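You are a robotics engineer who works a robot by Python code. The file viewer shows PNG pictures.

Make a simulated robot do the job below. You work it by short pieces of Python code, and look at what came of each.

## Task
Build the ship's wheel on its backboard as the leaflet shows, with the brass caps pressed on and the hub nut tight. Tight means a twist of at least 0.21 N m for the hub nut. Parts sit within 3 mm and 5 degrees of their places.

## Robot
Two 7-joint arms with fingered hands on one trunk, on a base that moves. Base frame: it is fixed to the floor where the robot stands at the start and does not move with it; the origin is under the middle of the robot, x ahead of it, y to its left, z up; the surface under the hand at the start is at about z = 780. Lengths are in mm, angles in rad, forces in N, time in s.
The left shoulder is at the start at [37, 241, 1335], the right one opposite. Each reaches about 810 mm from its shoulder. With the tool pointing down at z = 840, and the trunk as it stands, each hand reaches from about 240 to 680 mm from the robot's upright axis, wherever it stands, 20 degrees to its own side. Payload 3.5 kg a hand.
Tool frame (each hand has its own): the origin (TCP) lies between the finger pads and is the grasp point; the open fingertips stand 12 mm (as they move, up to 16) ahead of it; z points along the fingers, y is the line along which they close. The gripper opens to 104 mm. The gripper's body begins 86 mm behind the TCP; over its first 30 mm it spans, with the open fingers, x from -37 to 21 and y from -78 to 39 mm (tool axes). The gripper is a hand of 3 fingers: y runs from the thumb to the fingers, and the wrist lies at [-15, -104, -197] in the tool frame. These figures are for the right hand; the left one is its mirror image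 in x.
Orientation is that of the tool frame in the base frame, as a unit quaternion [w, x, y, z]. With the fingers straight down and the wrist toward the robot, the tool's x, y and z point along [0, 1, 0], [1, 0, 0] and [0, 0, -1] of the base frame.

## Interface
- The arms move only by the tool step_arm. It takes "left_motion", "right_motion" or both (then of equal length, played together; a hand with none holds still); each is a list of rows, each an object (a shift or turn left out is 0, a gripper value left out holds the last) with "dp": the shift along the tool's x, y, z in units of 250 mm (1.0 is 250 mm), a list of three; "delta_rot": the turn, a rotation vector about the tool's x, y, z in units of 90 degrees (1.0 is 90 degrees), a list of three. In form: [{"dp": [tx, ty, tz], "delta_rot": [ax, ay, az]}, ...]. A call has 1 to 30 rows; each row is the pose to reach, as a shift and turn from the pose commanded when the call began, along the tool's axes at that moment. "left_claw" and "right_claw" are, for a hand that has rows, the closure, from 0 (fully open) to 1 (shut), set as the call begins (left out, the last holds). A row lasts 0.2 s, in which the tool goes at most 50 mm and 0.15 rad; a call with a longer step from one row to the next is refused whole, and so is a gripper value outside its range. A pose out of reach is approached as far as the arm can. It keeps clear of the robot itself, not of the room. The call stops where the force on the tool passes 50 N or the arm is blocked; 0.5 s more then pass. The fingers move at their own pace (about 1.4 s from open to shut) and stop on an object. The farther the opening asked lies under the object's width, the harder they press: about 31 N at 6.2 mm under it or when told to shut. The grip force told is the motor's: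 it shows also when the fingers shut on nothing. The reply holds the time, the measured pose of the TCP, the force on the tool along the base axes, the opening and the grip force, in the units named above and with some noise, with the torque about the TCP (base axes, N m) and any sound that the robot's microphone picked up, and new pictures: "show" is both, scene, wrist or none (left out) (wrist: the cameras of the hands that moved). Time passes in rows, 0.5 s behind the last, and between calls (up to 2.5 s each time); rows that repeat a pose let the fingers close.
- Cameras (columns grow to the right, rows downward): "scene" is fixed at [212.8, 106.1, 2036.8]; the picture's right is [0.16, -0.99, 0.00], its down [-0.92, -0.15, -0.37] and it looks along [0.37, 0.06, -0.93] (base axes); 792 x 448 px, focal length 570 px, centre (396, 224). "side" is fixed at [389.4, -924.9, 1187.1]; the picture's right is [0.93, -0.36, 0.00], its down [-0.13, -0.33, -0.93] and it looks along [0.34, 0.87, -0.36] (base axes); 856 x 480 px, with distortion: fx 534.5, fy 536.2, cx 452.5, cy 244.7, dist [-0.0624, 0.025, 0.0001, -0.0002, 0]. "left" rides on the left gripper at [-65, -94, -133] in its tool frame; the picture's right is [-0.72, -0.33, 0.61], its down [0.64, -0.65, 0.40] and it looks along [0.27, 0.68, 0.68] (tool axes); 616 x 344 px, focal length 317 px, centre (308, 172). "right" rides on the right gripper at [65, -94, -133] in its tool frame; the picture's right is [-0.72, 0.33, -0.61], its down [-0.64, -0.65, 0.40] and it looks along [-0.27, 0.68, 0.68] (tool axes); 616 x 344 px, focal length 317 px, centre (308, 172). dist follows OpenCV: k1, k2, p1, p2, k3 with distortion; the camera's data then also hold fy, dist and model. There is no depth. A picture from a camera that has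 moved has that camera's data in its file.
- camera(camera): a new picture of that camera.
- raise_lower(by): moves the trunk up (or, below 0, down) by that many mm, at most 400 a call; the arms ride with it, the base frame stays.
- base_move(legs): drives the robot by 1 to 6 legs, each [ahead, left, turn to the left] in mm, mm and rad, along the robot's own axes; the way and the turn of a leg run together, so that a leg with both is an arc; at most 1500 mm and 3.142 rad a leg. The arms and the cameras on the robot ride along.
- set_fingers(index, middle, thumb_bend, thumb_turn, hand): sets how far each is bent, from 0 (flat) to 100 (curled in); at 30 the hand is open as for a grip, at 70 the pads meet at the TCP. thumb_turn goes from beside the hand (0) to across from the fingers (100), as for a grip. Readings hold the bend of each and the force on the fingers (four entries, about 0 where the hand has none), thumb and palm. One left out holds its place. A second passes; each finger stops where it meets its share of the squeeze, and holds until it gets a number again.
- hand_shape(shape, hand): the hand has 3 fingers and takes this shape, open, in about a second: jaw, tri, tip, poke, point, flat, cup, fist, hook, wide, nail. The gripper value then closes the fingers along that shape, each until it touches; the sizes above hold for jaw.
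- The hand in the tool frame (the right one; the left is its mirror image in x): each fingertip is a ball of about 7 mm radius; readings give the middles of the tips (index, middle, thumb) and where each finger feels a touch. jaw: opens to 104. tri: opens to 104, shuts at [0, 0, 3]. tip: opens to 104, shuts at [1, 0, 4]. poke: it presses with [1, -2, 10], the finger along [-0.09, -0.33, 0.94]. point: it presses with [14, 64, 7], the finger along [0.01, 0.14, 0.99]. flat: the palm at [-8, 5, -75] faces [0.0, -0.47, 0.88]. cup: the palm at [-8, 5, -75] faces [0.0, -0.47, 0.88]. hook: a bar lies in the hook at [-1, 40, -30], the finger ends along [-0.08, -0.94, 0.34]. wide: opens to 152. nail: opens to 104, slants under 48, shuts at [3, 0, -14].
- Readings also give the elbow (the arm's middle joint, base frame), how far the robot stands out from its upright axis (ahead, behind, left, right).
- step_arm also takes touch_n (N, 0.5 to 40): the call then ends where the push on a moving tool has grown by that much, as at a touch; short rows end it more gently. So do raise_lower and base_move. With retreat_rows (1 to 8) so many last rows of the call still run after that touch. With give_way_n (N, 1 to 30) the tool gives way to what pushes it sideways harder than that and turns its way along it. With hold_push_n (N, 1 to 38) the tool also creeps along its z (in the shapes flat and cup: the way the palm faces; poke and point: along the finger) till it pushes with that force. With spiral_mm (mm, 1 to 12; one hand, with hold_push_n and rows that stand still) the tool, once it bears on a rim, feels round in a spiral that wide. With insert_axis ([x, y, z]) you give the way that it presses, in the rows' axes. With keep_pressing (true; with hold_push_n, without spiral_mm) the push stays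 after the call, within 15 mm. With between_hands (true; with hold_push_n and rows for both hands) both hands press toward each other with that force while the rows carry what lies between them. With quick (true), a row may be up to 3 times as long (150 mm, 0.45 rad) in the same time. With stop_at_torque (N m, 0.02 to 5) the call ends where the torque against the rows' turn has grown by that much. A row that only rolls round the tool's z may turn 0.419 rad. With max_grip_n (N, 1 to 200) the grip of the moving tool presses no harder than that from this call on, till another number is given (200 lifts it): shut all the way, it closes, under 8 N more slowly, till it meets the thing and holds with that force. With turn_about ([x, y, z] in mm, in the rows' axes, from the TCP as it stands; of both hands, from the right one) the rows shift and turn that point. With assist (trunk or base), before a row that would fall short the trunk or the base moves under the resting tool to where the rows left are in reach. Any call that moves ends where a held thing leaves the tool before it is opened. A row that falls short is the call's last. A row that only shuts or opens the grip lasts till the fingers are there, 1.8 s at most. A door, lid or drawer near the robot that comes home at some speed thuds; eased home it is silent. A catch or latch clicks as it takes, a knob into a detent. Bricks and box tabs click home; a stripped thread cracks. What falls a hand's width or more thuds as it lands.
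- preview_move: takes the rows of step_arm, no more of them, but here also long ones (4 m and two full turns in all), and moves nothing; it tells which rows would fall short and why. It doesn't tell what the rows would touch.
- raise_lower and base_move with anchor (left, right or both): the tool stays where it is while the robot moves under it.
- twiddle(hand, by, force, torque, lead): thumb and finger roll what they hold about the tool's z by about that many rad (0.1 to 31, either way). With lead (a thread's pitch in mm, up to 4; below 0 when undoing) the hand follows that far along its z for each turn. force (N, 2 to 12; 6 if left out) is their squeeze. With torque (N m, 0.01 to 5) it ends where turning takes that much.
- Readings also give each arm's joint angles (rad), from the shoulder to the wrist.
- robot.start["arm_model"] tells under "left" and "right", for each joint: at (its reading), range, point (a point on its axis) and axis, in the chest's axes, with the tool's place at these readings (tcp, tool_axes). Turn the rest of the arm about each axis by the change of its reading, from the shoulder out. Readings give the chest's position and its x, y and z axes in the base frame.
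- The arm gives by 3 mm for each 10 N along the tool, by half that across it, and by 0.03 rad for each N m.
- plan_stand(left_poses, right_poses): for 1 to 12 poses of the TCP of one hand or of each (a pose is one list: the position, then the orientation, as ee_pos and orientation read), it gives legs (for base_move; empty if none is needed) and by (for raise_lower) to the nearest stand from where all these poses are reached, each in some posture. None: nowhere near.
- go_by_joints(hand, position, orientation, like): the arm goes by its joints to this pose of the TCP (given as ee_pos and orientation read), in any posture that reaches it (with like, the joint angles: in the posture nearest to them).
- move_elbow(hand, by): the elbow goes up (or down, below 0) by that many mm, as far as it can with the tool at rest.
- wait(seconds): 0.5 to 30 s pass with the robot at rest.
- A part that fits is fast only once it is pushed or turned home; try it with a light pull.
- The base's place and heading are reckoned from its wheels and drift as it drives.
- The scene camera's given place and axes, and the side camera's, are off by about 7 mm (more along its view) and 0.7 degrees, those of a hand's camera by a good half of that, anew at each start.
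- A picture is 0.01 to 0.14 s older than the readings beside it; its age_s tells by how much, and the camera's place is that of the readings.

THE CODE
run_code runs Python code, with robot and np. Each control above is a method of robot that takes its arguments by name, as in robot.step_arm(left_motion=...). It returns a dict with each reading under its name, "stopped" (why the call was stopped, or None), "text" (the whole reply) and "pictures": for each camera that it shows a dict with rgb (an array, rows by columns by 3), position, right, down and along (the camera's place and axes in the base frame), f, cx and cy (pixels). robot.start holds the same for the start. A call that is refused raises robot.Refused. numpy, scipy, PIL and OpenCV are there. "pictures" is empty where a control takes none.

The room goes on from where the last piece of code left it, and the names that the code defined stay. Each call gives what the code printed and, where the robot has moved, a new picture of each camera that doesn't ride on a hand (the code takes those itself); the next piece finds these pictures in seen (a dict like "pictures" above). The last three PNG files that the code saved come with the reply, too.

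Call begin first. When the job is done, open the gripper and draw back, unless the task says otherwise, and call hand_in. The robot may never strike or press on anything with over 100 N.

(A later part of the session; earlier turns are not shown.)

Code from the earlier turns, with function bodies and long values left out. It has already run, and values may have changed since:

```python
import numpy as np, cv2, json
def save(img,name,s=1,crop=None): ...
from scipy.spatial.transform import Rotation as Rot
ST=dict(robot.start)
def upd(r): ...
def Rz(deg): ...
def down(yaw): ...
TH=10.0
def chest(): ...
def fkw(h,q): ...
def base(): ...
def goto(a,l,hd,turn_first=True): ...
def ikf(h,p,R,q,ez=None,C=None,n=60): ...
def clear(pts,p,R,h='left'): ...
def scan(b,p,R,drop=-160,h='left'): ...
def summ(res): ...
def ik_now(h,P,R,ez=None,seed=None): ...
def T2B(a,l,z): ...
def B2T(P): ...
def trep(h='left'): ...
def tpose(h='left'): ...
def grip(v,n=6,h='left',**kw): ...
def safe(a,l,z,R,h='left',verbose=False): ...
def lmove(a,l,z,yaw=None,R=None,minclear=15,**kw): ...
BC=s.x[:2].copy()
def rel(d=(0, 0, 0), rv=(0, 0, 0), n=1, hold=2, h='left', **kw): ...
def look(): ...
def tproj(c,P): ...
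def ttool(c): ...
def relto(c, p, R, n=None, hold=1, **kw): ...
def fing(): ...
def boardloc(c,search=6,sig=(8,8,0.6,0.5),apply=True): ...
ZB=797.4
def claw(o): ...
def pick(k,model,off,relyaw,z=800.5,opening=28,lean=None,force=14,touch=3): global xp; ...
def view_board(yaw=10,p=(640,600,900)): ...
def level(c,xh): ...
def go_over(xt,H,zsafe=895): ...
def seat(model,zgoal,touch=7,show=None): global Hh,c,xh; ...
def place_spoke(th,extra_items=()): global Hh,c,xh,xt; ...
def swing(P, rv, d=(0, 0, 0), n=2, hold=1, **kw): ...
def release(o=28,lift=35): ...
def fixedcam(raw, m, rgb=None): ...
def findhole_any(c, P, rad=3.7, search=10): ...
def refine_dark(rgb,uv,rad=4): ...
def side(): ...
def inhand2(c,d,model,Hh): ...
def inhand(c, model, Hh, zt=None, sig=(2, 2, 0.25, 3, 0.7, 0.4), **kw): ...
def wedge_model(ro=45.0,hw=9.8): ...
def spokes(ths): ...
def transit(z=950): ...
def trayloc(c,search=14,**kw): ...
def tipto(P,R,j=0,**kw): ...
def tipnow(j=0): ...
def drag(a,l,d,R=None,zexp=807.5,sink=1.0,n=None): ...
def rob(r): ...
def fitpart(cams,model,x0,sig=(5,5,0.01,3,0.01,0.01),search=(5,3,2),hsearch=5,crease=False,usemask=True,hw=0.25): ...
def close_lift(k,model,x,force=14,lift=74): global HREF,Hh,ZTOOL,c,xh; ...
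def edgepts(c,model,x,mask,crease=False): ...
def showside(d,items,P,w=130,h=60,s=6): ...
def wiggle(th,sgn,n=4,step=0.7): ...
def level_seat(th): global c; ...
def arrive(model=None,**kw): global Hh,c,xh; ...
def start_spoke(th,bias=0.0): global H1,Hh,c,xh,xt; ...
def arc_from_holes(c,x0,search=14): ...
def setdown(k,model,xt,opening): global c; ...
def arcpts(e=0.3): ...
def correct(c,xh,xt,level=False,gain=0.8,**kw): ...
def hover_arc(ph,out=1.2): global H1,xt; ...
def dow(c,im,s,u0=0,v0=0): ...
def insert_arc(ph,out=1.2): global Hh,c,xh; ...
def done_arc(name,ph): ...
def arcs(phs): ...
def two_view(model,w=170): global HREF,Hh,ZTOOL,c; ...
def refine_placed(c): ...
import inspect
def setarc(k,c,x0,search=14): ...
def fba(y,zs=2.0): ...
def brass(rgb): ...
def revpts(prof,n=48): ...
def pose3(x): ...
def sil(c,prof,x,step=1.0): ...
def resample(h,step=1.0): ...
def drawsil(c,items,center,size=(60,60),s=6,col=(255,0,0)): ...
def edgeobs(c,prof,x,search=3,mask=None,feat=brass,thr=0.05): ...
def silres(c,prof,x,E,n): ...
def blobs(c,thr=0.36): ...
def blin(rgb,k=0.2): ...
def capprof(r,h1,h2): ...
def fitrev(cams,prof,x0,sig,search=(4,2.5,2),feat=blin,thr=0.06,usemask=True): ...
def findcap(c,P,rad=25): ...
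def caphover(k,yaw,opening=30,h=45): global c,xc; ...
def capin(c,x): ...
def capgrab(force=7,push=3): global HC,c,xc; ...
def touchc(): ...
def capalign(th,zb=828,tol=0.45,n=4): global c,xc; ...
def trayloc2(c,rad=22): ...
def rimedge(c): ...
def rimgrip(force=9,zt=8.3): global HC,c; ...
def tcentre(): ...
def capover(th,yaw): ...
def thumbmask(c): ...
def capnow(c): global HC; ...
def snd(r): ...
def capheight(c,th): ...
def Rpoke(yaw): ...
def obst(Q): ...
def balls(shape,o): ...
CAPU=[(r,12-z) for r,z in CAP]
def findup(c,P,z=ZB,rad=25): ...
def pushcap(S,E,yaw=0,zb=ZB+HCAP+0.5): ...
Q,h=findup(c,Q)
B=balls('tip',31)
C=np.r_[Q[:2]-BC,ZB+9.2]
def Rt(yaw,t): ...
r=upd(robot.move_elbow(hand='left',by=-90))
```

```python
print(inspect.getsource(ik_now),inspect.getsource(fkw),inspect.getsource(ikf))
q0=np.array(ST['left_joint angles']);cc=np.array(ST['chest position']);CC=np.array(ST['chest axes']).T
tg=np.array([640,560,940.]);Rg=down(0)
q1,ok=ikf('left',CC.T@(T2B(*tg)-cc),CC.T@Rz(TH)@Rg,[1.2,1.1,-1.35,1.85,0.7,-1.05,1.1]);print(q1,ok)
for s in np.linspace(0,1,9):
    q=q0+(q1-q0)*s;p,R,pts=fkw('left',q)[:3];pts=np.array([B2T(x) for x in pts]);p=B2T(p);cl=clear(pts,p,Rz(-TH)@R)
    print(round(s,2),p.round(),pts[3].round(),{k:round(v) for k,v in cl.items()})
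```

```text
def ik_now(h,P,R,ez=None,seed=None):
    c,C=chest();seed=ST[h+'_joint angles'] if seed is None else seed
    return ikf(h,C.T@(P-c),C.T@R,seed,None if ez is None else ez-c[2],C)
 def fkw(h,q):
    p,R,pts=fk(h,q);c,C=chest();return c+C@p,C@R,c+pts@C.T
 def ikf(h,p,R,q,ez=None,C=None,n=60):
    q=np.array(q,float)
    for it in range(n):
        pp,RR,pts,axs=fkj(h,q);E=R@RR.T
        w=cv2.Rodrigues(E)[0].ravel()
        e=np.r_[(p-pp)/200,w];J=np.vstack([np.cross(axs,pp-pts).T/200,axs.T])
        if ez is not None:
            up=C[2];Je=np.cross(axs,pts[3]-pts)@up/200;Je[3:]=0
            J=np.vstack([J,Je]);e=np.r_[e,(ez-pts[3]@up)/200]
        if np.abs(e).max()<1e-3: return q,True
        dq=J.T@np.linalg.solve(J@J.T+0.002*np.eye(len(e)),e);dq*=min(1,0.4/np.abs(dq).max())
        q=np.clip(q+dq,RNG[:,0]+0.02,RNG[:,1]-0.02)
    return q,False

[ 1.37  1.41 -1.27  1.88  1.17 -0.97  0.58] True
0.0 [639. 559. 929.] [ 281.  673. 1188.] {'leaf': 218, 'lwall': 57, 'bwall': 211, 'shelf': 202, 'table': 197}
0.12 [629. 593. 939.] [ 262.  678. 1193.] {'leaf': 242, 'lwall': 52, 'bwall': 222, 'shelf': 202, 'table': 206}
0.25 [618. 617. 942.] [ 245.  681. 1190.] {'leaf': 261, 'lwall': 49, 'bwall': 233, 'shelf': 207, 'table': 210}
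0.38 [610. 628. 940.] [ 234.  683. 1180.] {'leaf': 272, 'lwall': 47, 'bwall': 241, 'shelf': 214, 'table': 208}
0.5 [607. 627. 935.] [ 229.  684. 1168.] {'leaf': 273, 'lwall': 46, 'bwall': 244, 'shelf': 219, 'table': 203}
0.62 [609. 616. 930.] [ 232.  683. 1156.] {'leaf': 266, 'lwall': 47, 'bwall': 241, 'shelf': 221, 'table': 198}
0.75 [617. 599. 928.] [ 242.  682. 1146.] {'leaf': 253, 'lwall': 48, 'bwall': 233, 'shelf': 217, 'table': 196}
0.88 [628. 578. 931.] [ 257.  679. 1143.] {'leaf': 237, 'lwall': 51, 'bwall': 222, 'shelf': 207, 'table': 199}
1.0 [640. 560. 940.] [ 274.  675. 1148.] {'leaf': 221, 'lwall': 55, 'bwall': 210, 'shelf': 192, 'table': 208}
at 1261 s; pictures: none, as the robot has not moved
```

```python
def quat(R):
    q=Rot.from_matrix(R).as_quat();return [float(q[3]),float(q[0]),float(q[1]),float(q[2])]
r=upd(robot.go_by_joints(hand='left',position=T2B(*tg).tolist(),orientation=quat(Rz(TH)@Rg),like=[float(x) for x in q1]));print(r['stopped'],ST['left_joint angles']);trep()
r=upd(robot.move_elbow(hand='left',by=-40));print(ST['left_joint angles']);trep()
print(safe(Q[0],Q[1],810,down(-90)))
for spot in ((505,380),):
  for yaw in (20,0,-30,-60):
    print(spot,yaw,[(t,)+tuple(safe(spot[0],spot[1],795,Rt(yaw,t))[:3]) for t in (-60,-45,-30,0,30,45,60)])
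```

```text
None [-1.18, 1.707, 1.274, 1.909, 1.216, -0.923, 0.607]
p [639.31 561.02 939.  ] yaw -0.0 z [ 0.  0. -1.] F [ 0.59  0.38 -0.6 ] T [0.03 0.   0.  ] open 0.0 grip 0.0 elb [ 274.  677. 1162.]
[-1.18, 1.707, 1.274, 1.909, 1.216, -0.923, 0.607]
p [639.31 561.02 939.  ] yaw -0.0 z [ 0.  0. -1.] F [ 0.23 -0.36  0.6 ] T [-0.01  0.   -0.02] open 0.0 grip 0.1 elb [ 274.  677. 1162.]
(False, 'lwall', 37, array([-1.13,  2.12,  0.53,  1.1 ,  2.84, -1.16, -2.13]))
(505, 380) 20 [(-60, True, 'table', 1), (-45, False, 'table', 26), (-30, False, 'table', 45), (0, True, 'table', 63), (30, False, 'table', 50), (45, False, 'table', 16), (60, False, 'table', -22)]
(505, 380) 0 [(-60, False, 'table', 1), (-45, True, 'table', 26), (-30, True, 'table', 45), (0, True, 'table', 63), (30, False, 'table', 50), (45, False, 'table', 19), (60, False, 'table', -8)]
(505, 380) -30 [(-60, False, 'table', 1), (-45, False, 'table', 26), (-30, False, 'table', 45), (0, True, 'table', 63), (30, False, 'table', 50), (45, False, 'table', 33), (60, False, 'table', 10)]
(505, 380) -60 [(-60, False, 'table', 1), (-45, False, 'table', 26), (-30, False, 'table', 45), (0, True, 'table', 63), (30, False, 'table', 50), (45, False, 'table', 33), (60, False, 'table', 15)]
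at 1266 s; pictures: scene, side
```

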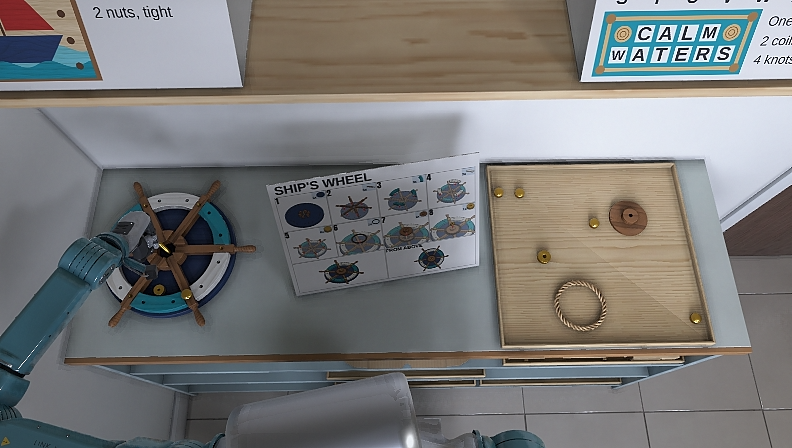

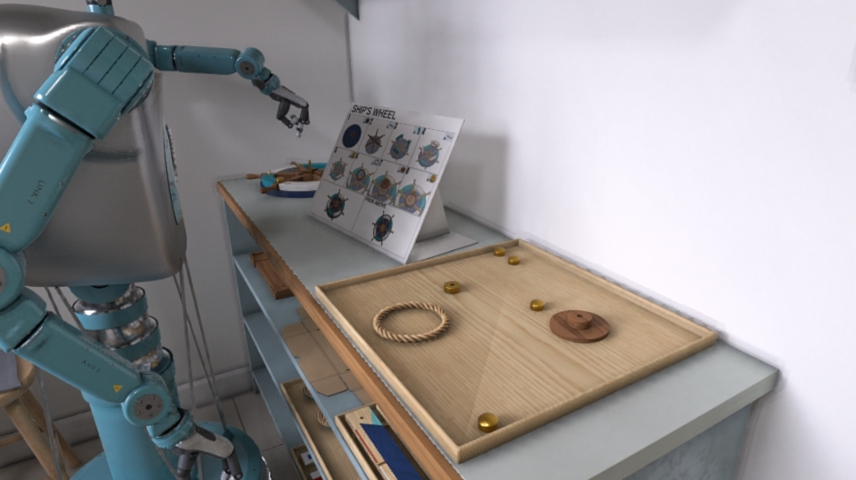

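```python
def jpath(tg,Rg,seed,ez=None):
    q0=np.array(ST['left_joint angles']);cc,CC=chest()
    q1,ok=ikf('left',CC.T@(T2B(*tg)-cc),CC.T@Rz(TH)@Rg,seed,None if ez is None else ez-cc[2],CC);print(q1,ok)
    for s in np.linspace(0,1,7):
        q=q0+(q1-q0)*s;p,R,pts=fkw('left',q)[:3];pts=np.array([B2T(x) for x in pts]);p=B2T(p);cl=clear(pts,p,Rz(-TH)@R)
        print(round(s,2),p.round(),pts[3].round(),{k:round(v) for k,v in cl.items()})
    return q1
tg=np.array([700,520,930.]);q1=jpath(tg,down(0),[1.2,0.9,-1.3,1.7,0.6,-1.1,1.1],1085)
```

```text
[ 1.16  1.12 -0.89  1.73  1.03 -1.18  0.54] True
0.0 [639. 561. 940.] [ 274.  676. 1160.] {'leaf': 222, 'lwall': 54, 'bwall': 211, 'shelf': 194, 'table': 208}
0.17 [622. 624. 948.] [ 244.  682. 1159.] {'leaf': 262, 'lwall': 48, 'bwall': 228, 'shelf': 200, 'table': 215}
0.33 [607. 657. 938.] [ 225.  683. 1138.] {'leaf': 286, 'lwall': 47, 'bwall': 244, 'shelf': 216, 'table': 206}
0.5 [607. 655. 918.] [ 226.  680. 1107.] {'leaf': 283, 'lwall': 50, 'bwall': 244, 'shelf': 229, 'table': 186}
0.67 [628. 622. 902.] [ 250.  672. 1081.] {'leaf': 252, 'lwall': 58, 'bwall': 222, 'shelf': 227, 'table': 170}
0.83 [663. 571. 905.] [ 292.  659. 1070.] {'leaf': 203, 'lwall': 71, 'bwall': 187, 'shelf': 207, 'table': 173}
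1.0 [700. 520. 930.] [ 341.  643. 1085.] {'leaf': 152, 'lwall': 87, 'bwall': 150, 'shelf': 169, 'table': 198}
at 1266 s; pictures: none, as the robot has not moved
```

```python
r=upd(robot.go_by_joints(hand='left',position=T2B(*tg).tolist(),orientation=quat(Rz(TH)@down(0)),like=[float(x) for x in q1]));print(r['text'][:200],ST['left_joint angles']);trep()
print(safe(Q[0],Q[1],810,down(-90)))
for spot in ((505,380),):
  for yaw in (20,0,-30,-60):
    print(spot,yaw,[(t,)+tuple(safe(spot[0],spot[1],795,Rt(yaw,t))[:3]) for t in (-60,-45,-30,0,30,45,60)])
```

```text
time_s: 1270.5
left_ee_pos: [541.3, 637.9, 931.0]
left_orientation: [0.0, 0.627, 0.779, -0.002]
left_wrist_force: [1.2, -0.5, -0.1]
left_torque: [0.03, 0.05, 0.01]
left_opening: 0.0
left_gripper_force [-1.114, 1.97, 1.124, 1.731, 1.232, -0.845, 0.733]
p [699.44 519.56 931.  ] yaw 0.2 z [-0. -0. -1.] F [ 1.07 -0.74 -0.1 ] T [0.04 0.04 0.01] open 0.0 grip 0.0 elb [ 343.  650. 1179.]
(False, 'lwall', 37, array([-1.13,  2.11,  0.52,  1.11,  2.84, -1.15, -2.13]))
(505, 380) 20 [(-60, True, 'table', 1), (-45, False, 'table', 26), (-30, False, 'table', 45), (0, True, 'table', 63), (30, False, 'table', 50), (45, False, 'table', 16), (60, False, 'table', -22)]
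(505, 380) 0 [(-60, False, 'table', 1), (-45, True, 'table', 26), (-30, True, 'table', 45), (0, True, 'table', 63), (30, False, 'table', 50), (45, False, 'table', 19), (60, False, 'table', -8)]
(505, 380) -30 [(-60, False, 'table', 1), (-45, False, 'table', 26), (-30, False, 'table', 45), (0, True, 'table', 63), (30, False, 'table', 50), (45, False, 'table', 33), (60, False, 'table', 10)]
(505, 380) -60 [(-60, False, 'table', 1), (-45, False, 'table', 26), (-30, False, 'table', 45), (0, True, 'table', 63), (30, False, 'table', 50), (45, False, 'table', 33), (60, False, 'table', 15)]
at 1271 s; pictures: scene, side
```

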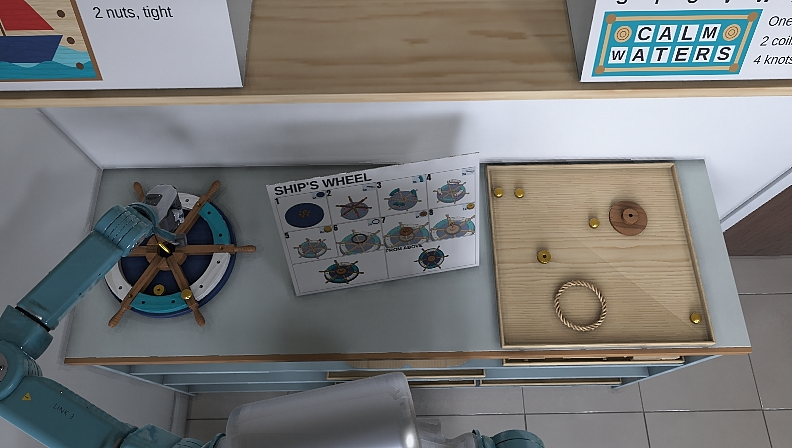

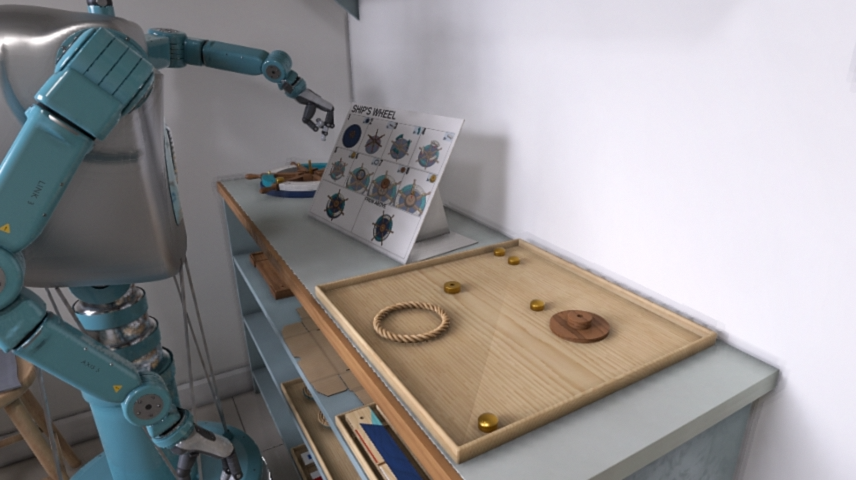

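```python
def J(): print(np.array(ST['left_joint angles']),B2T(np.array(ST['left_elbow'])).round())
lmove(600,600,900,0);J();lmove(540,620,890,0);J()
for k in range(2):
    r=upd(robot.move_elbow(hand='left',by=-70));J()
lmove(600,580,890,0);J();lmove(660,560,900,0);J()
```

```text
[-1.01  1.55  1.    1.93  1.2  -0.81  0.49] [ 227.  684. 1145.]
[-0.82  1.25  0.92  2.07  1.19 -0.94  0.3 ] [ 157.  677. 1096.]
[-0.35  1.06  0.65  2.06  1.1  -1.19  0.17] [ 162.  654. 1026.]
[-0.04  0.81  0.61  2.06  0.97 -1.48 -0.  ] [187. 612. 956.]
[ 0.24  0.87  0.26  1.98  0.87 -1.45  0.16] [246. 620. 964.]
[ 0.53  0.82  0.02  1.81  0.79 -1.46  0.17] [306. 598. 969.]
at 1277 s; pictures: scene, side
```

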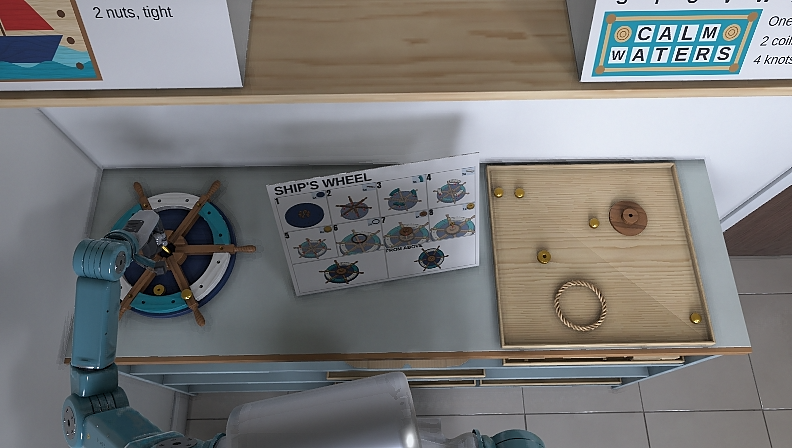

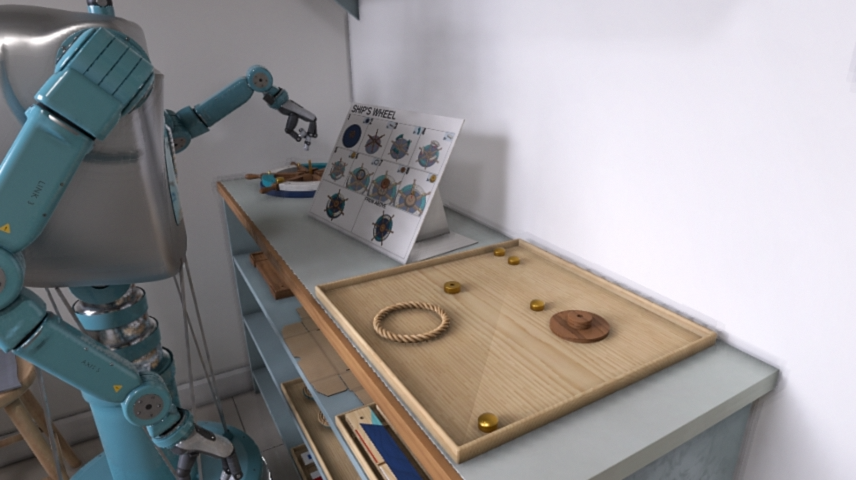

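```python
r=upd(robot.move_elbow(hand='left',by=90));J()
print(safe(Q[0],Q[1],810,down(-90)))
for spot in ((505,380),):
  for yaw in (20,0,-30,-60):
    print(spot,yaw,[(t,)+tuple(safe(spot[0],spot[1],795,Rt(yaw,t))[:3]) for t in (-60,-45,-30,0,30,45,60)])
b=base()
for yaw in (0,-30,-60):
    for t in (-50,0,45): print(yaw,t,summ(scan(b,[505,390,795],Rt(yaw,t))))
```

```text
[ 0.68  1.19 -0.43  1.81  1.02 -1.14  0.43] [ 290.  657. 1058.]
(True, 'lwall', 37, array([ 0.81,  1.03, -0.55,  1.11,  1.76, -1.62, -1.71]))
(505, 380) 20 [(-60, True, 'table', 1), (-45, True, 'table', 26), (-30, True, 'table', 45), (0, True, 'table', 63), (30, False, 'table', 50), (45, True, 'table', 16), (60, True, 'table', -22)]
(505, 380) 0 [(-60, True, 'table', 1), (-45, True, 'table', 26), (-30, True, 'table', 45), (0, True, 'table', 63), (30, True, 'table', 50), (45, False, 'table', 19), (60, True, 'table', -8)]
(505, 380) -30 [(-60, True, 'table', 1), (-45, True, 'table', 26), (-30, True, 'table', 45), (0, True, 'table', 63), (30, True, 'table', 50), (45, True, 'table', 33), (60, True, 'table', 10)]
(505, 380) -60 [(-60, True, 'table', 1), (-45, True, 'table', 26), (-30, True, 'table', 45), (0, True, 'table', 63), (30, True, 'table', 50), (45, True, 'table', 33), (60, True, 'table', 15)]
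0 -50 ez1075 m0.55 q4=2.0 table18 (worst table18)
0 0 ez975 m0.14 q4=2.4 table63 (worst table63)
0 45 -
-30 -50 ez975 m0.89 q4=1.6 table18 (worst table18)
-30 0 ez975 m0.23 q4=2.3 table63 (worst lwall62)
-30 45 ez975 m0.17 q4=2.3 table32 (worst table32)
-60 -50 ez1025 m0.63 q4=1.2 table18 (worst table18)
-60 0 ez975 m0.41 q4=2.1 table63 (worst lwall62)
-60 45 ez975 m0.13 q4=2.4 table33 (worst table33)
at 1278 s; pictures: scene, side
```

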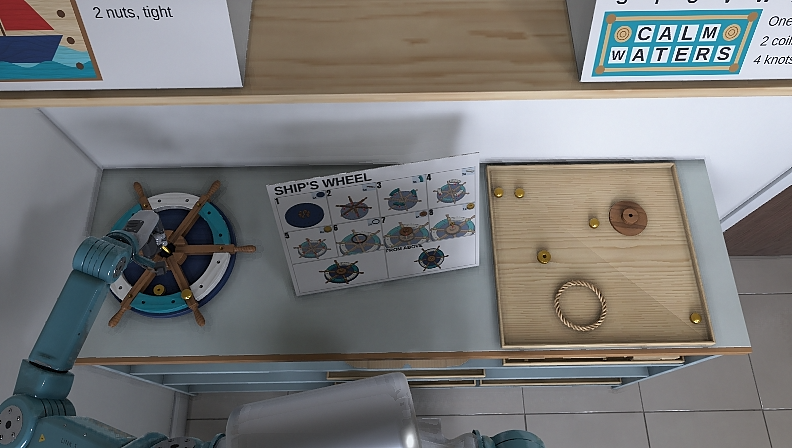

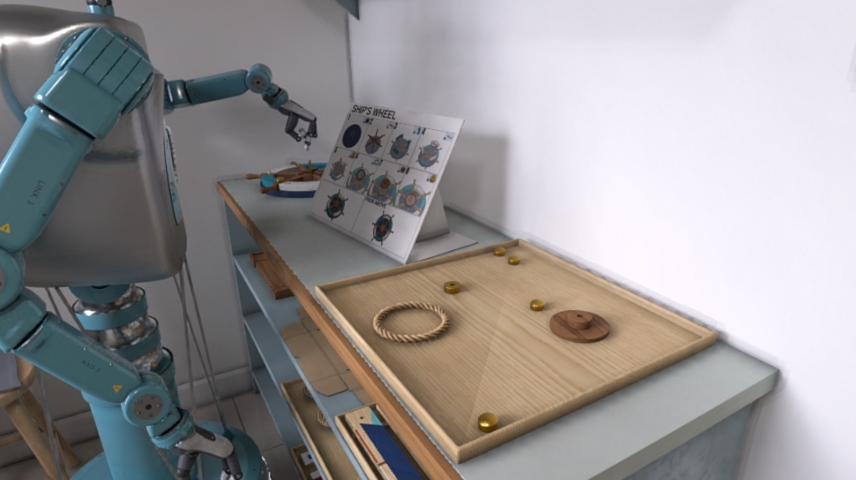

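```python
for b in ([80,60,0],[60,80,0]):
  for yaw in (0,-20):
    print(b,yaw,[(t,summ(scan(b,[515,290,795],Rt(yaw,t)))) for t in (-55,0,37)])
upd(robot.hand_shape(shape='tip',hand='left'));grip(claw(31),6);fing()
lmove(600,600,880,-45);lmove(Q[0],Q[1],860,-90,hold=2);J();c=look();boardloc(c,4);Q,h=findup(c,Q);print(Q,h['score'])
R=down(-90);p=np.r_[Q[:2],ZB+12.5]-R@[0,-0.3,0];relto(c,p+[0,0,22],R,hold=2);c=look();boardloc(c,4);print(capin(c,Q));fing()
save(drawsil(c,[(CAPU,Q-[0,0,12])],(330,232),(160,130),5),'a.png')
```

```text
[80, 60, 0] 0 [(-55, 'ez1075 m0.74 q4=1.8 table9 (worst table9)'), (0, 'ez975 m0.31 q4=2.2 leaf42 (worst leaf42)'), (37, 'ez1125 m0.29 q4=2.0 table35 (worst table35)')]
[80, 60, 0] -20 [(-55, 'ez975 m0.84 q4=1.5 table9 (worst table9)'), (0, 'ez975 m0.36 q4=2.2 leaf45 (worst leaf45)'), (37, 'ez975 m0.33 q4=2.2 table42 (worst table42)')]
[60, 80, 0] 0 [(-55, 'ez975 m0.76 q4=1.7 table9 (worst table9)'), (0, 'ez975 m0.38 q4=2.1 leaf42 (worst leaf42)'), (37, 'ez1125 m0.32 q4=1.9 table35 (worst table35)')]
[60, 80, 0] -20 [(-55, 'ez975 m0.84 q4=1.5 table9 (worst table9)'), (0, 'ez975 m0.42 q4=2.1 leaf45 (worst leaf45)'), (37, 'ez1075 m0.40 q4=2.1 table42 (worst table42)')]
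tips [[-1.4, 22.8, 3.5], [9.2, -4.3, -48.8], [-0.1, -22.4, 2.9]] ff [0.0, 0.1, 0.0, 0.1, 0.1, 0.0] open 31.1 grip 0.0
[ 0.84  1.07 -0.47  1.21  1.77 -1.71 -1.6 ] [ 323.  638. 1048.]
boardloc ['T30', 'T31', 'W31'] y [0.52 0.17 0.07 0.15] res [0.9 0.1 0.2]
[581.62 592.94 810.4 ] 0.7591180801391602
boardloc ['T30', 'T31'] y [-0.73 -1.12  0.23 -0.57] res [0.2 0.1]
[ 0.37 -0.07 21.46]
tips [[-1.4, 22.8, 3.5], [9.2, -4.3, -48.8], [-0.1, -22.4, 2.9]] ff [0.1, 0.1, 0.1, 0.1, 0.1, 0.0] open 31.1 grip 0.0
at 1286 s; pictures: scene, side, a.png
```

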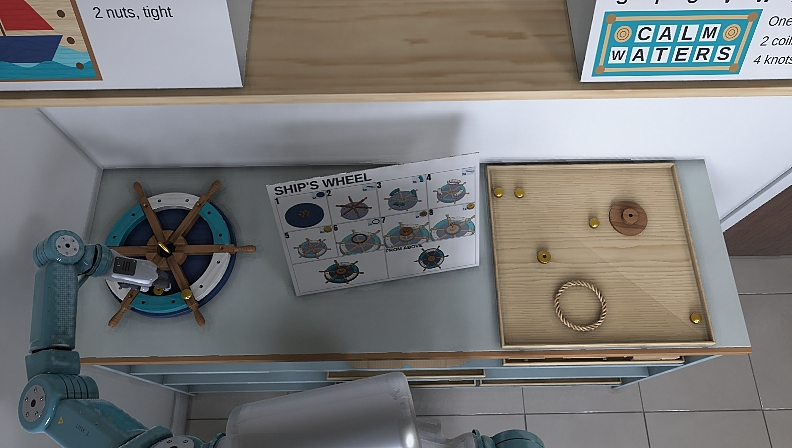

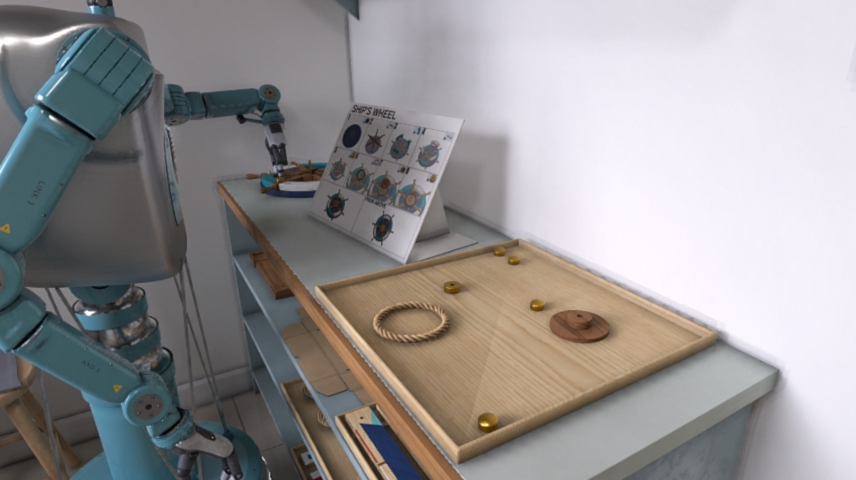

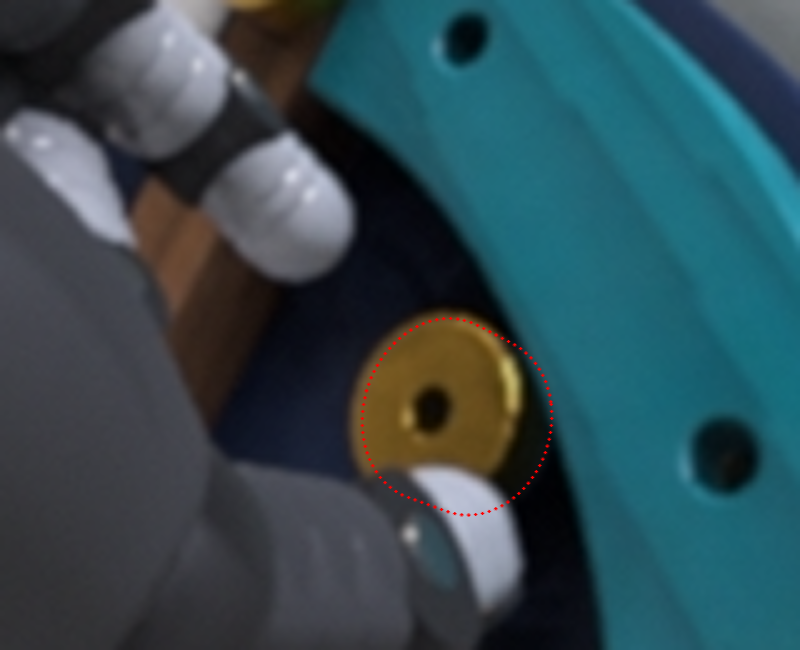

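```python
print(safe(520,310,795,down(-45)))
r=rel((0,0,-20.5),n=7,hold=0,touch_n=2.5);print(bool(r['stopped']));trep();fing();print(ST['left_touch'])
r=rel((0,0,0),n=1,hold=3,hold_push_n=1.5);trep();fing();print(ST['left_touch']);c0=look()
grip(1.0,8,max_grip_n=7);fing();print(ST['left_touch']);c1=look()
rel((0,0,6),n=3,hold=2);fing();c=look()
save(np.hstack([drawsil(k,[],(320,232),(100,110),5) for k in (c0,c1,c)]),'a.png')
```

```text
(True, 'leaf', 46, array([ 0.42,  0.9 , -0.67,  2.27,  0.76, -1.11,  0.18]))
False
p [583.6  592.04 810.9 ] yaw -89.5 z [-0. -0. -1.] F [-0.04 -0.2   0.6 ] T [-0.02  0.02 -0.01] open 31.1 grip 0.0 elb [ 329.  627. 1027.]
tips [[-1.4, 22.8, 3.5], [9.2, -4.3, -48.8], [-0.1, -22.4, 2.9]] ff [0.1, 0.0, 0.1, 0.1, 0.0, 0.0] open 31.1 grip 0.0
[[-1.6, 0.9, 9.8], None, None]
p [582.75 593.85 809.3 ] yaw -89.5 z [-0. -0. -1.] F [0.59 0.39 2.4 ] T [-0.06  0.02 -0.02] open 30.6 grip 0.0 elb [ 326.  628. 1027.]
tips [[0.5, 22.4, 4.5], [9.2, -4.3, -48.8], [-0.1, -22.4, 2.9]] ff [2.0, 0.1, 0.1, 0.1, 0.3, 0.0] open 30.6 grip 0.0
[[-3.2, 25.6, 12.2], None, [-4.5, -26.5, 12.1]]
tips [[0.1, 14.3, 5.0], [9.6, -4.2, -56.6], [0.3, -16.2, 3.5]] ff [11.1, 0.0, 0.0, 0.0, 7.2, 0.0] open 12.9 grip 7.1
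[[-1.5, 13.7, 8.9], None, [-1.2, -10.7, 3.3]]
tips [[0.1, 14.3, 5.0], [9.2, -1.8, -60.0], [0.0, -17.2, 3.0]] ff [7.2, 0.1, 0.0, 0.1, 7.3, 0.0] open 12.9 grip 6.7
at 1292 s; pictures: scene, side, a.png
```

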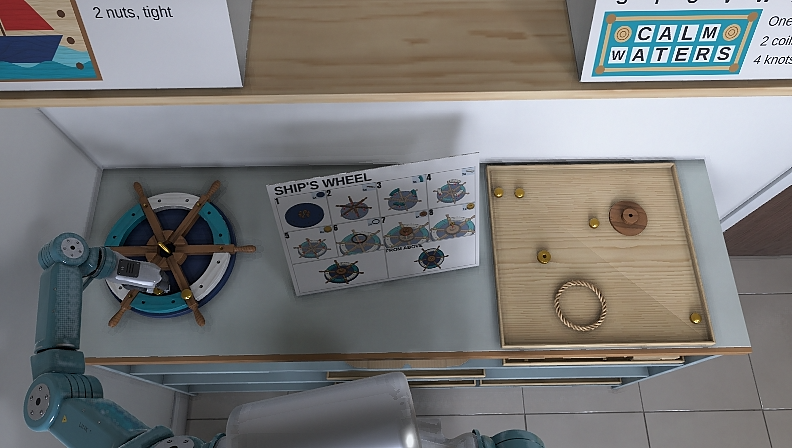

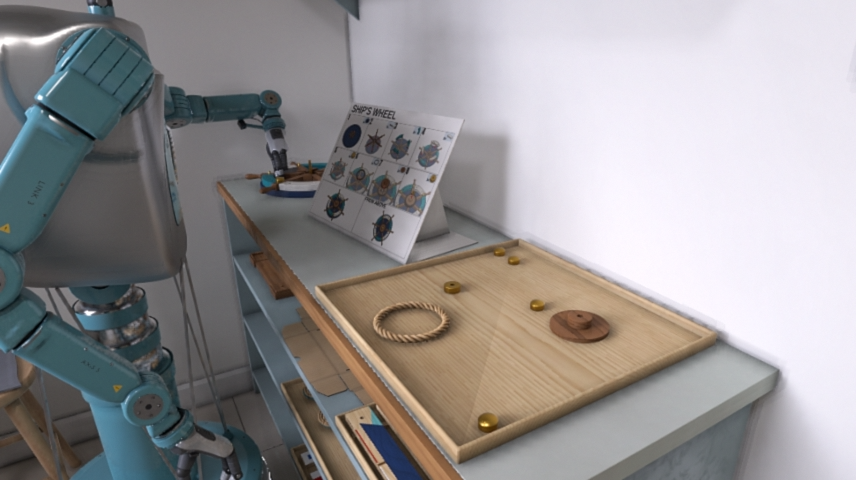

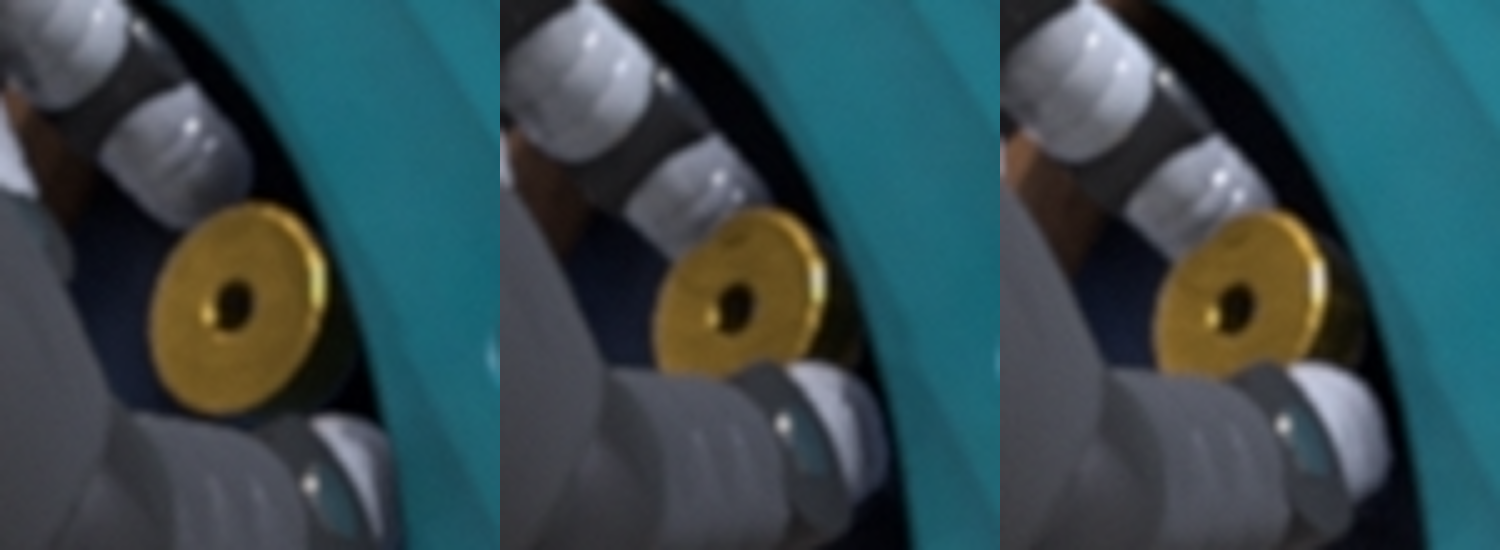

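```python
ZTB=780.5
rel((0,0,34),n=4,hold=0);fing()
lmove(520,500,852,-70);lmove(520,400,835,-50);lmove(520,310,805,-45,hold=1);fing();c0=look()
r=rel((0,0,-15),n=8,hold=0,touch_n=2.5);print(bool(r['stopped']));trep();fing()
grip(claw(32),5);c=look();rel((0,0,40),n=3,hold=2);c1=look()
Q,h=findup(c1,np.array([520,310.]),ZTB);print(Q,h['score']);J()
save(np.hstack([drawsil(k,[],(325,232),(100,110),5) for k in (c0,c,c1)]),'a.png')
```

```text
tips [[0.1, 14.3, 5.0], [9.2, -1.8, -60.0], [0.0, -17.2, 3.0]] ff [7.3, 0.0, 0.1, 0.1, 7.3, 0.0] open 12.9 grip 7.4
tips [[0.1, 14.3, 5.0], [9.2, -1.8, -60.0], [-0.5, -15.8, 3.1]] ff [7.0, 0.0, 0.0, 0.0, 7.0, 0.0] open 12.8 grip 6.5
True
p [521.68 309.63 793.2 ] yaw -45.1 z [-0.  0. -1.] F [-0.21  0.45  0.6 ] T [ 0.01 -0.    0.01] open 11.7 grip 7.2 elb [276. 602. 954.]
tips [[-1.5, 14.1, 4.5], [9.2, -1.8, -60.0], [-1.2, -17.5, 3.1]] ff [7.3, 0.0, 0.1, 0.1, 7.1, 0.0] open 11.7 grip 7.2
[519.27 310.8  793.5 ] 0.5912823677062988
[ 0.47  0.9  -0.59  2.35  0.84 -1.23  0.19] [287. 605. 968.]
at 1302 s; pictures: scene, side, a.png
```

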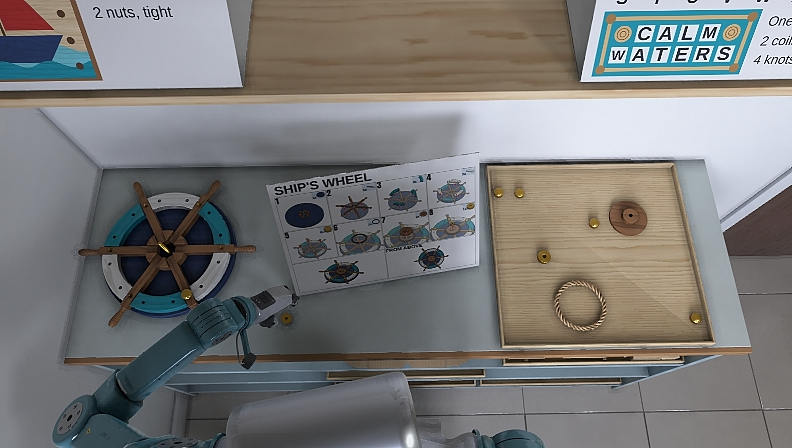

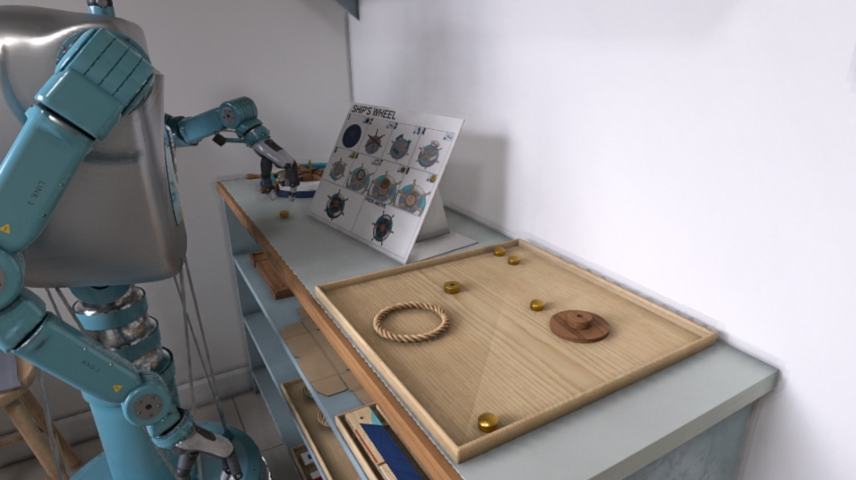

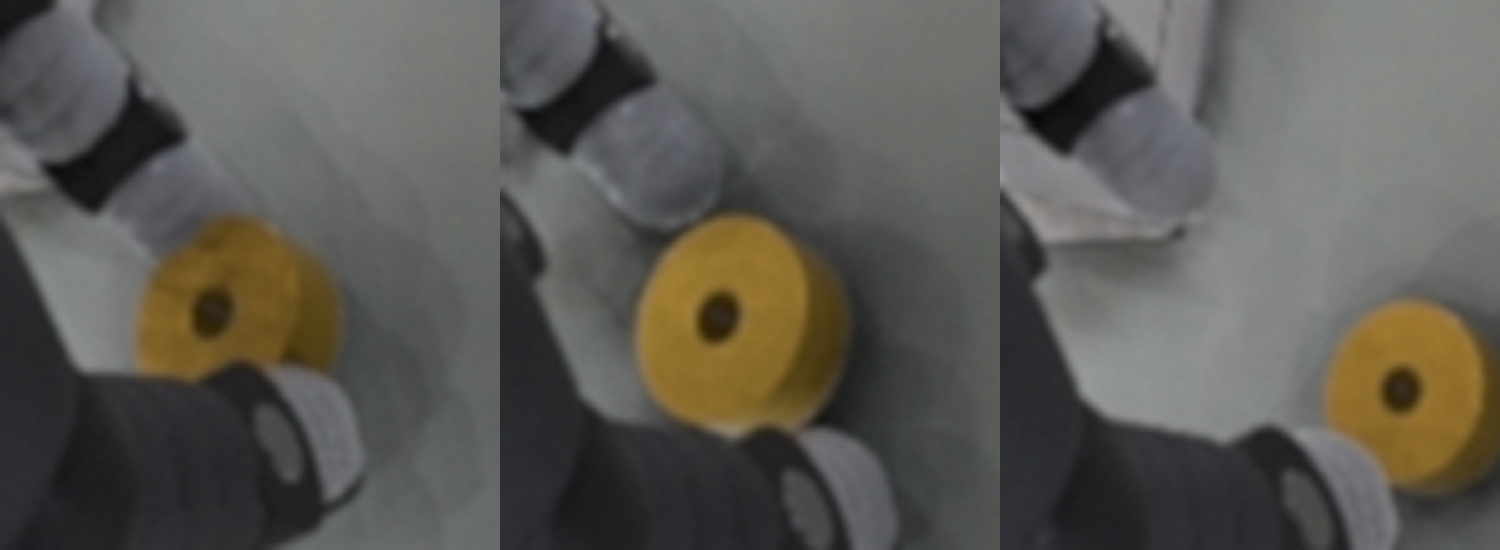

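```python
lmove(520,330,870,-30);goto(68,85,0);print(base())
YF=-10
lmove(515,335,850,YF,hold=2);c=look();Q,h=findup(c,Q,ZTB);print(Q,h['score']);J()
PT=np.array([0,-0.3,3.6])
def pinchto(P,t,**kw):
    R=Rt(YF,t);return lmove(*(np.array(P)-R@PT),R=R,minclear=5,**kw)
for t in (36,0,-30,-54): print(t,safe(*(np.r_[Q[:2],ZTB+12]-Rt(YF,t)@PT),Rt(YF,t)))
pinchto(np.r_[Q[:2],ZTB+45],36);pinchto(np.r_[Q[:2],ZTB+28],36,hold=2);c=look();d=side();Q2,h=findup(c,Q,ZTB);print(Q2,h['score']);J()
save(np.hstack([drawsil(c,[],(325,232),(130,110),5),drawsil(d,[],tproj(d,Q+[0,0,50])[0],(110,110),5)]),'a.png')
```

```text
base [63.32 83.46  0.32] None 
[63.32 83.46  0.32]
[518.11 309.97 793.5 ] 0.5439667701721191
[ 0.43  0.91 -0.43  2.29  0.62 -1.39  0.64] [219. 557. 971.]
36 (True, 'table', 42, array([ 0.62,  0.59, -1.03,  2.14, -0.19, -1.8 ,  0.57]))
0 (True, 'leaf', 39, array([ 0.38,  0.8 , -0.54,  2.2 ,  0.43, -1.31,  0.65]))
-30 (True, 'leaf', 42, array([ 0.21,  0.92, -0.32,  1.99,  1.11, -0.85,  0.44]))
-54 (True, 'table', 11, array([ 0.17,  0.86, -0.26,  1.69,  1.81, -0.79, -0.06]))
[518.76 309.57 793.5 ] 0.5945463180541992
[ 0.65  0.59 -1.02  2.18 -0.16 -1.84  0.55] [284. 472. 924.]
at 1308 s; pictures: scene, side, a.png
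```

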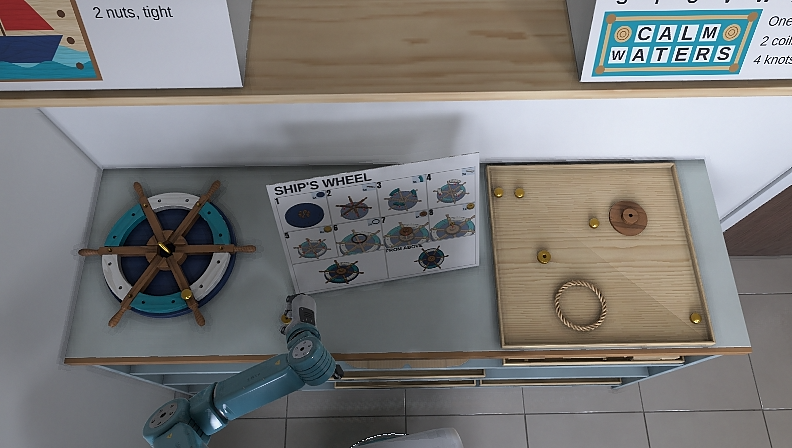

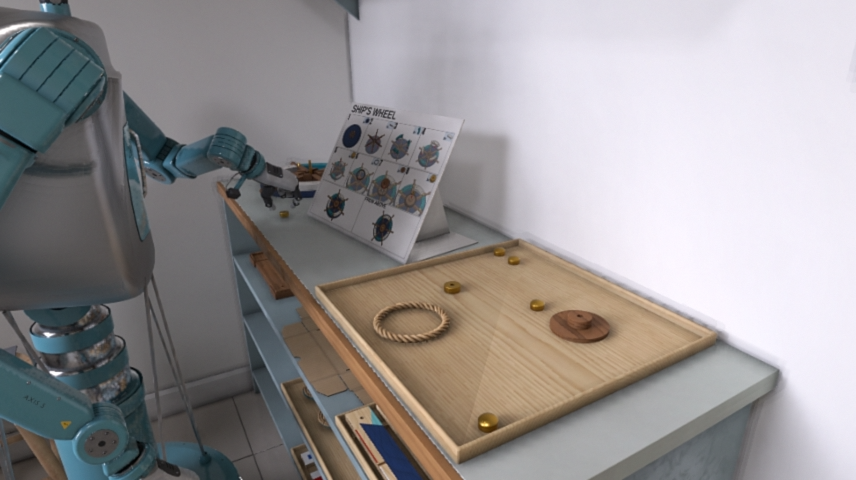

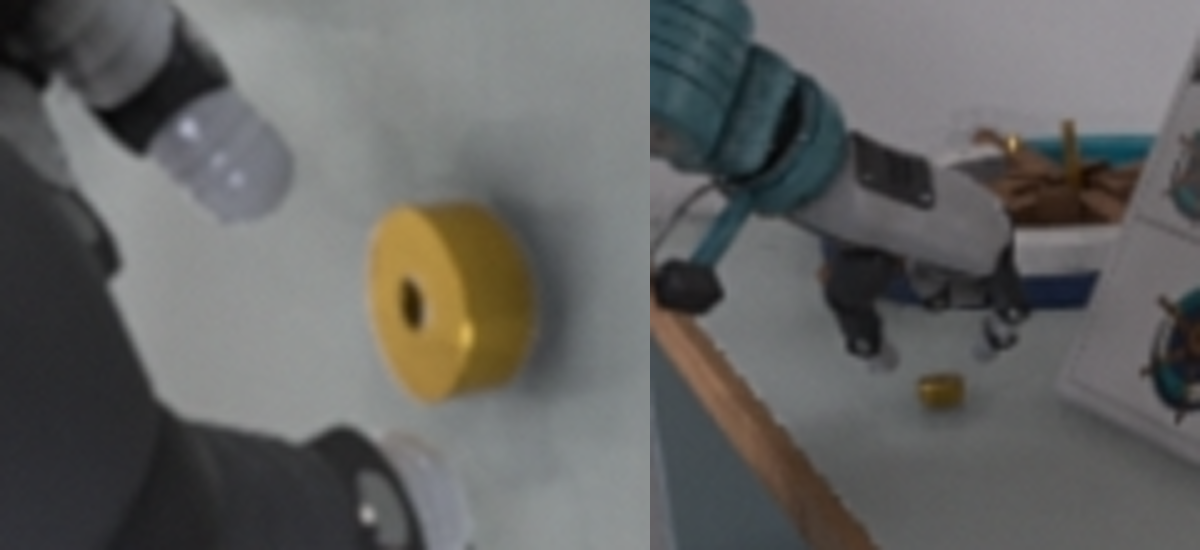

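```python
def pinchnow():
    p,R=tpose();return p+R@PT
def roll(deg):
    p,R=tpose();n=int(np.ceil(abs(deg)/6))
    rows=[{'dp':[0,0,0],'delta_rot':[0,deg*i/n/90,0]} for i in range(1,n+1)];rows+=[rows[-1]]
    return upd(robot.step_arm(left_motion=rows,turn_about=PT.tolist()))
Qm=(Q+Q2)/2;p,R=ttool(c);e=np.r_[Qm[:2],ZTB+12]-(p+R@PT);print(e)
rel(e*[1,1,0],hold=1);rel((0,0,e[2]),n=5,hold=0,touch_n=2.5);r=rel((0,0,-4),n=5,hold=0,touch_n=1.8);print(bool(r['stopped']),pinchnow());fing()
grip(1.0,8,max_grip_n=7);fing();c0=look()
rel((0,0,10),n=3,hold=0);r=roll(-90);print(r['stopped'],pinchnow());trep();fing();c1=look();d=side();J()
save(np.hstack([drawsil(c0,[],(320,232),(100,110),5),drawsil(c1,[],(320,232),(100,110),5),drawsil(d,[],tproj(d,Q+[0,0,10])[0],(55,55),10)]),'a.png')
```

```text
[  1.06   2.41 -16.48]
False [520.27 310.55 788.89]
tips [[-1.0, 23.0, 3.6], [8.8, -4.7, -47.4], [0.0, -24.2, 2.2]] ff [0.3, 0.1, 0.1, 0.0, 1.3, 0.1] open 31.4 grip 0.1
tips [[-0.2, 16.2, 3.4], [9.4, -2.5, -57.2], [-0.5, -16.1, 2.7]] ff [8.1, 0.0, 0.0, 0.0, 7.1, 0.0] open 15.9 grip 2.5
None [519.07 310.45 798.09]
p [519.88 313.27 800.2 ] yaw -10.0 z [-0.14 -0.8  -0.59] F [ 0.65  0.17 -0.9 ] T [ 0.   -0.03 -0.01] open 14.9 grip 3.2 elb [178. 557. 959.]
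tips [[-1.5, 15.4, 3.7], [8.6, -4.1, -54.4], [-0.5, -16.1, 2.7]] ff [3.4, 0.1, 0.1, 0.0, 3.3, 0.1] open 14.9 grip 3.2
[ 0.2   0.9  -0.3   1.7   1.85 -0.76 -0.05] [178. 557. 959.]
at 1317 s; pictures: scene, side, a.png
```

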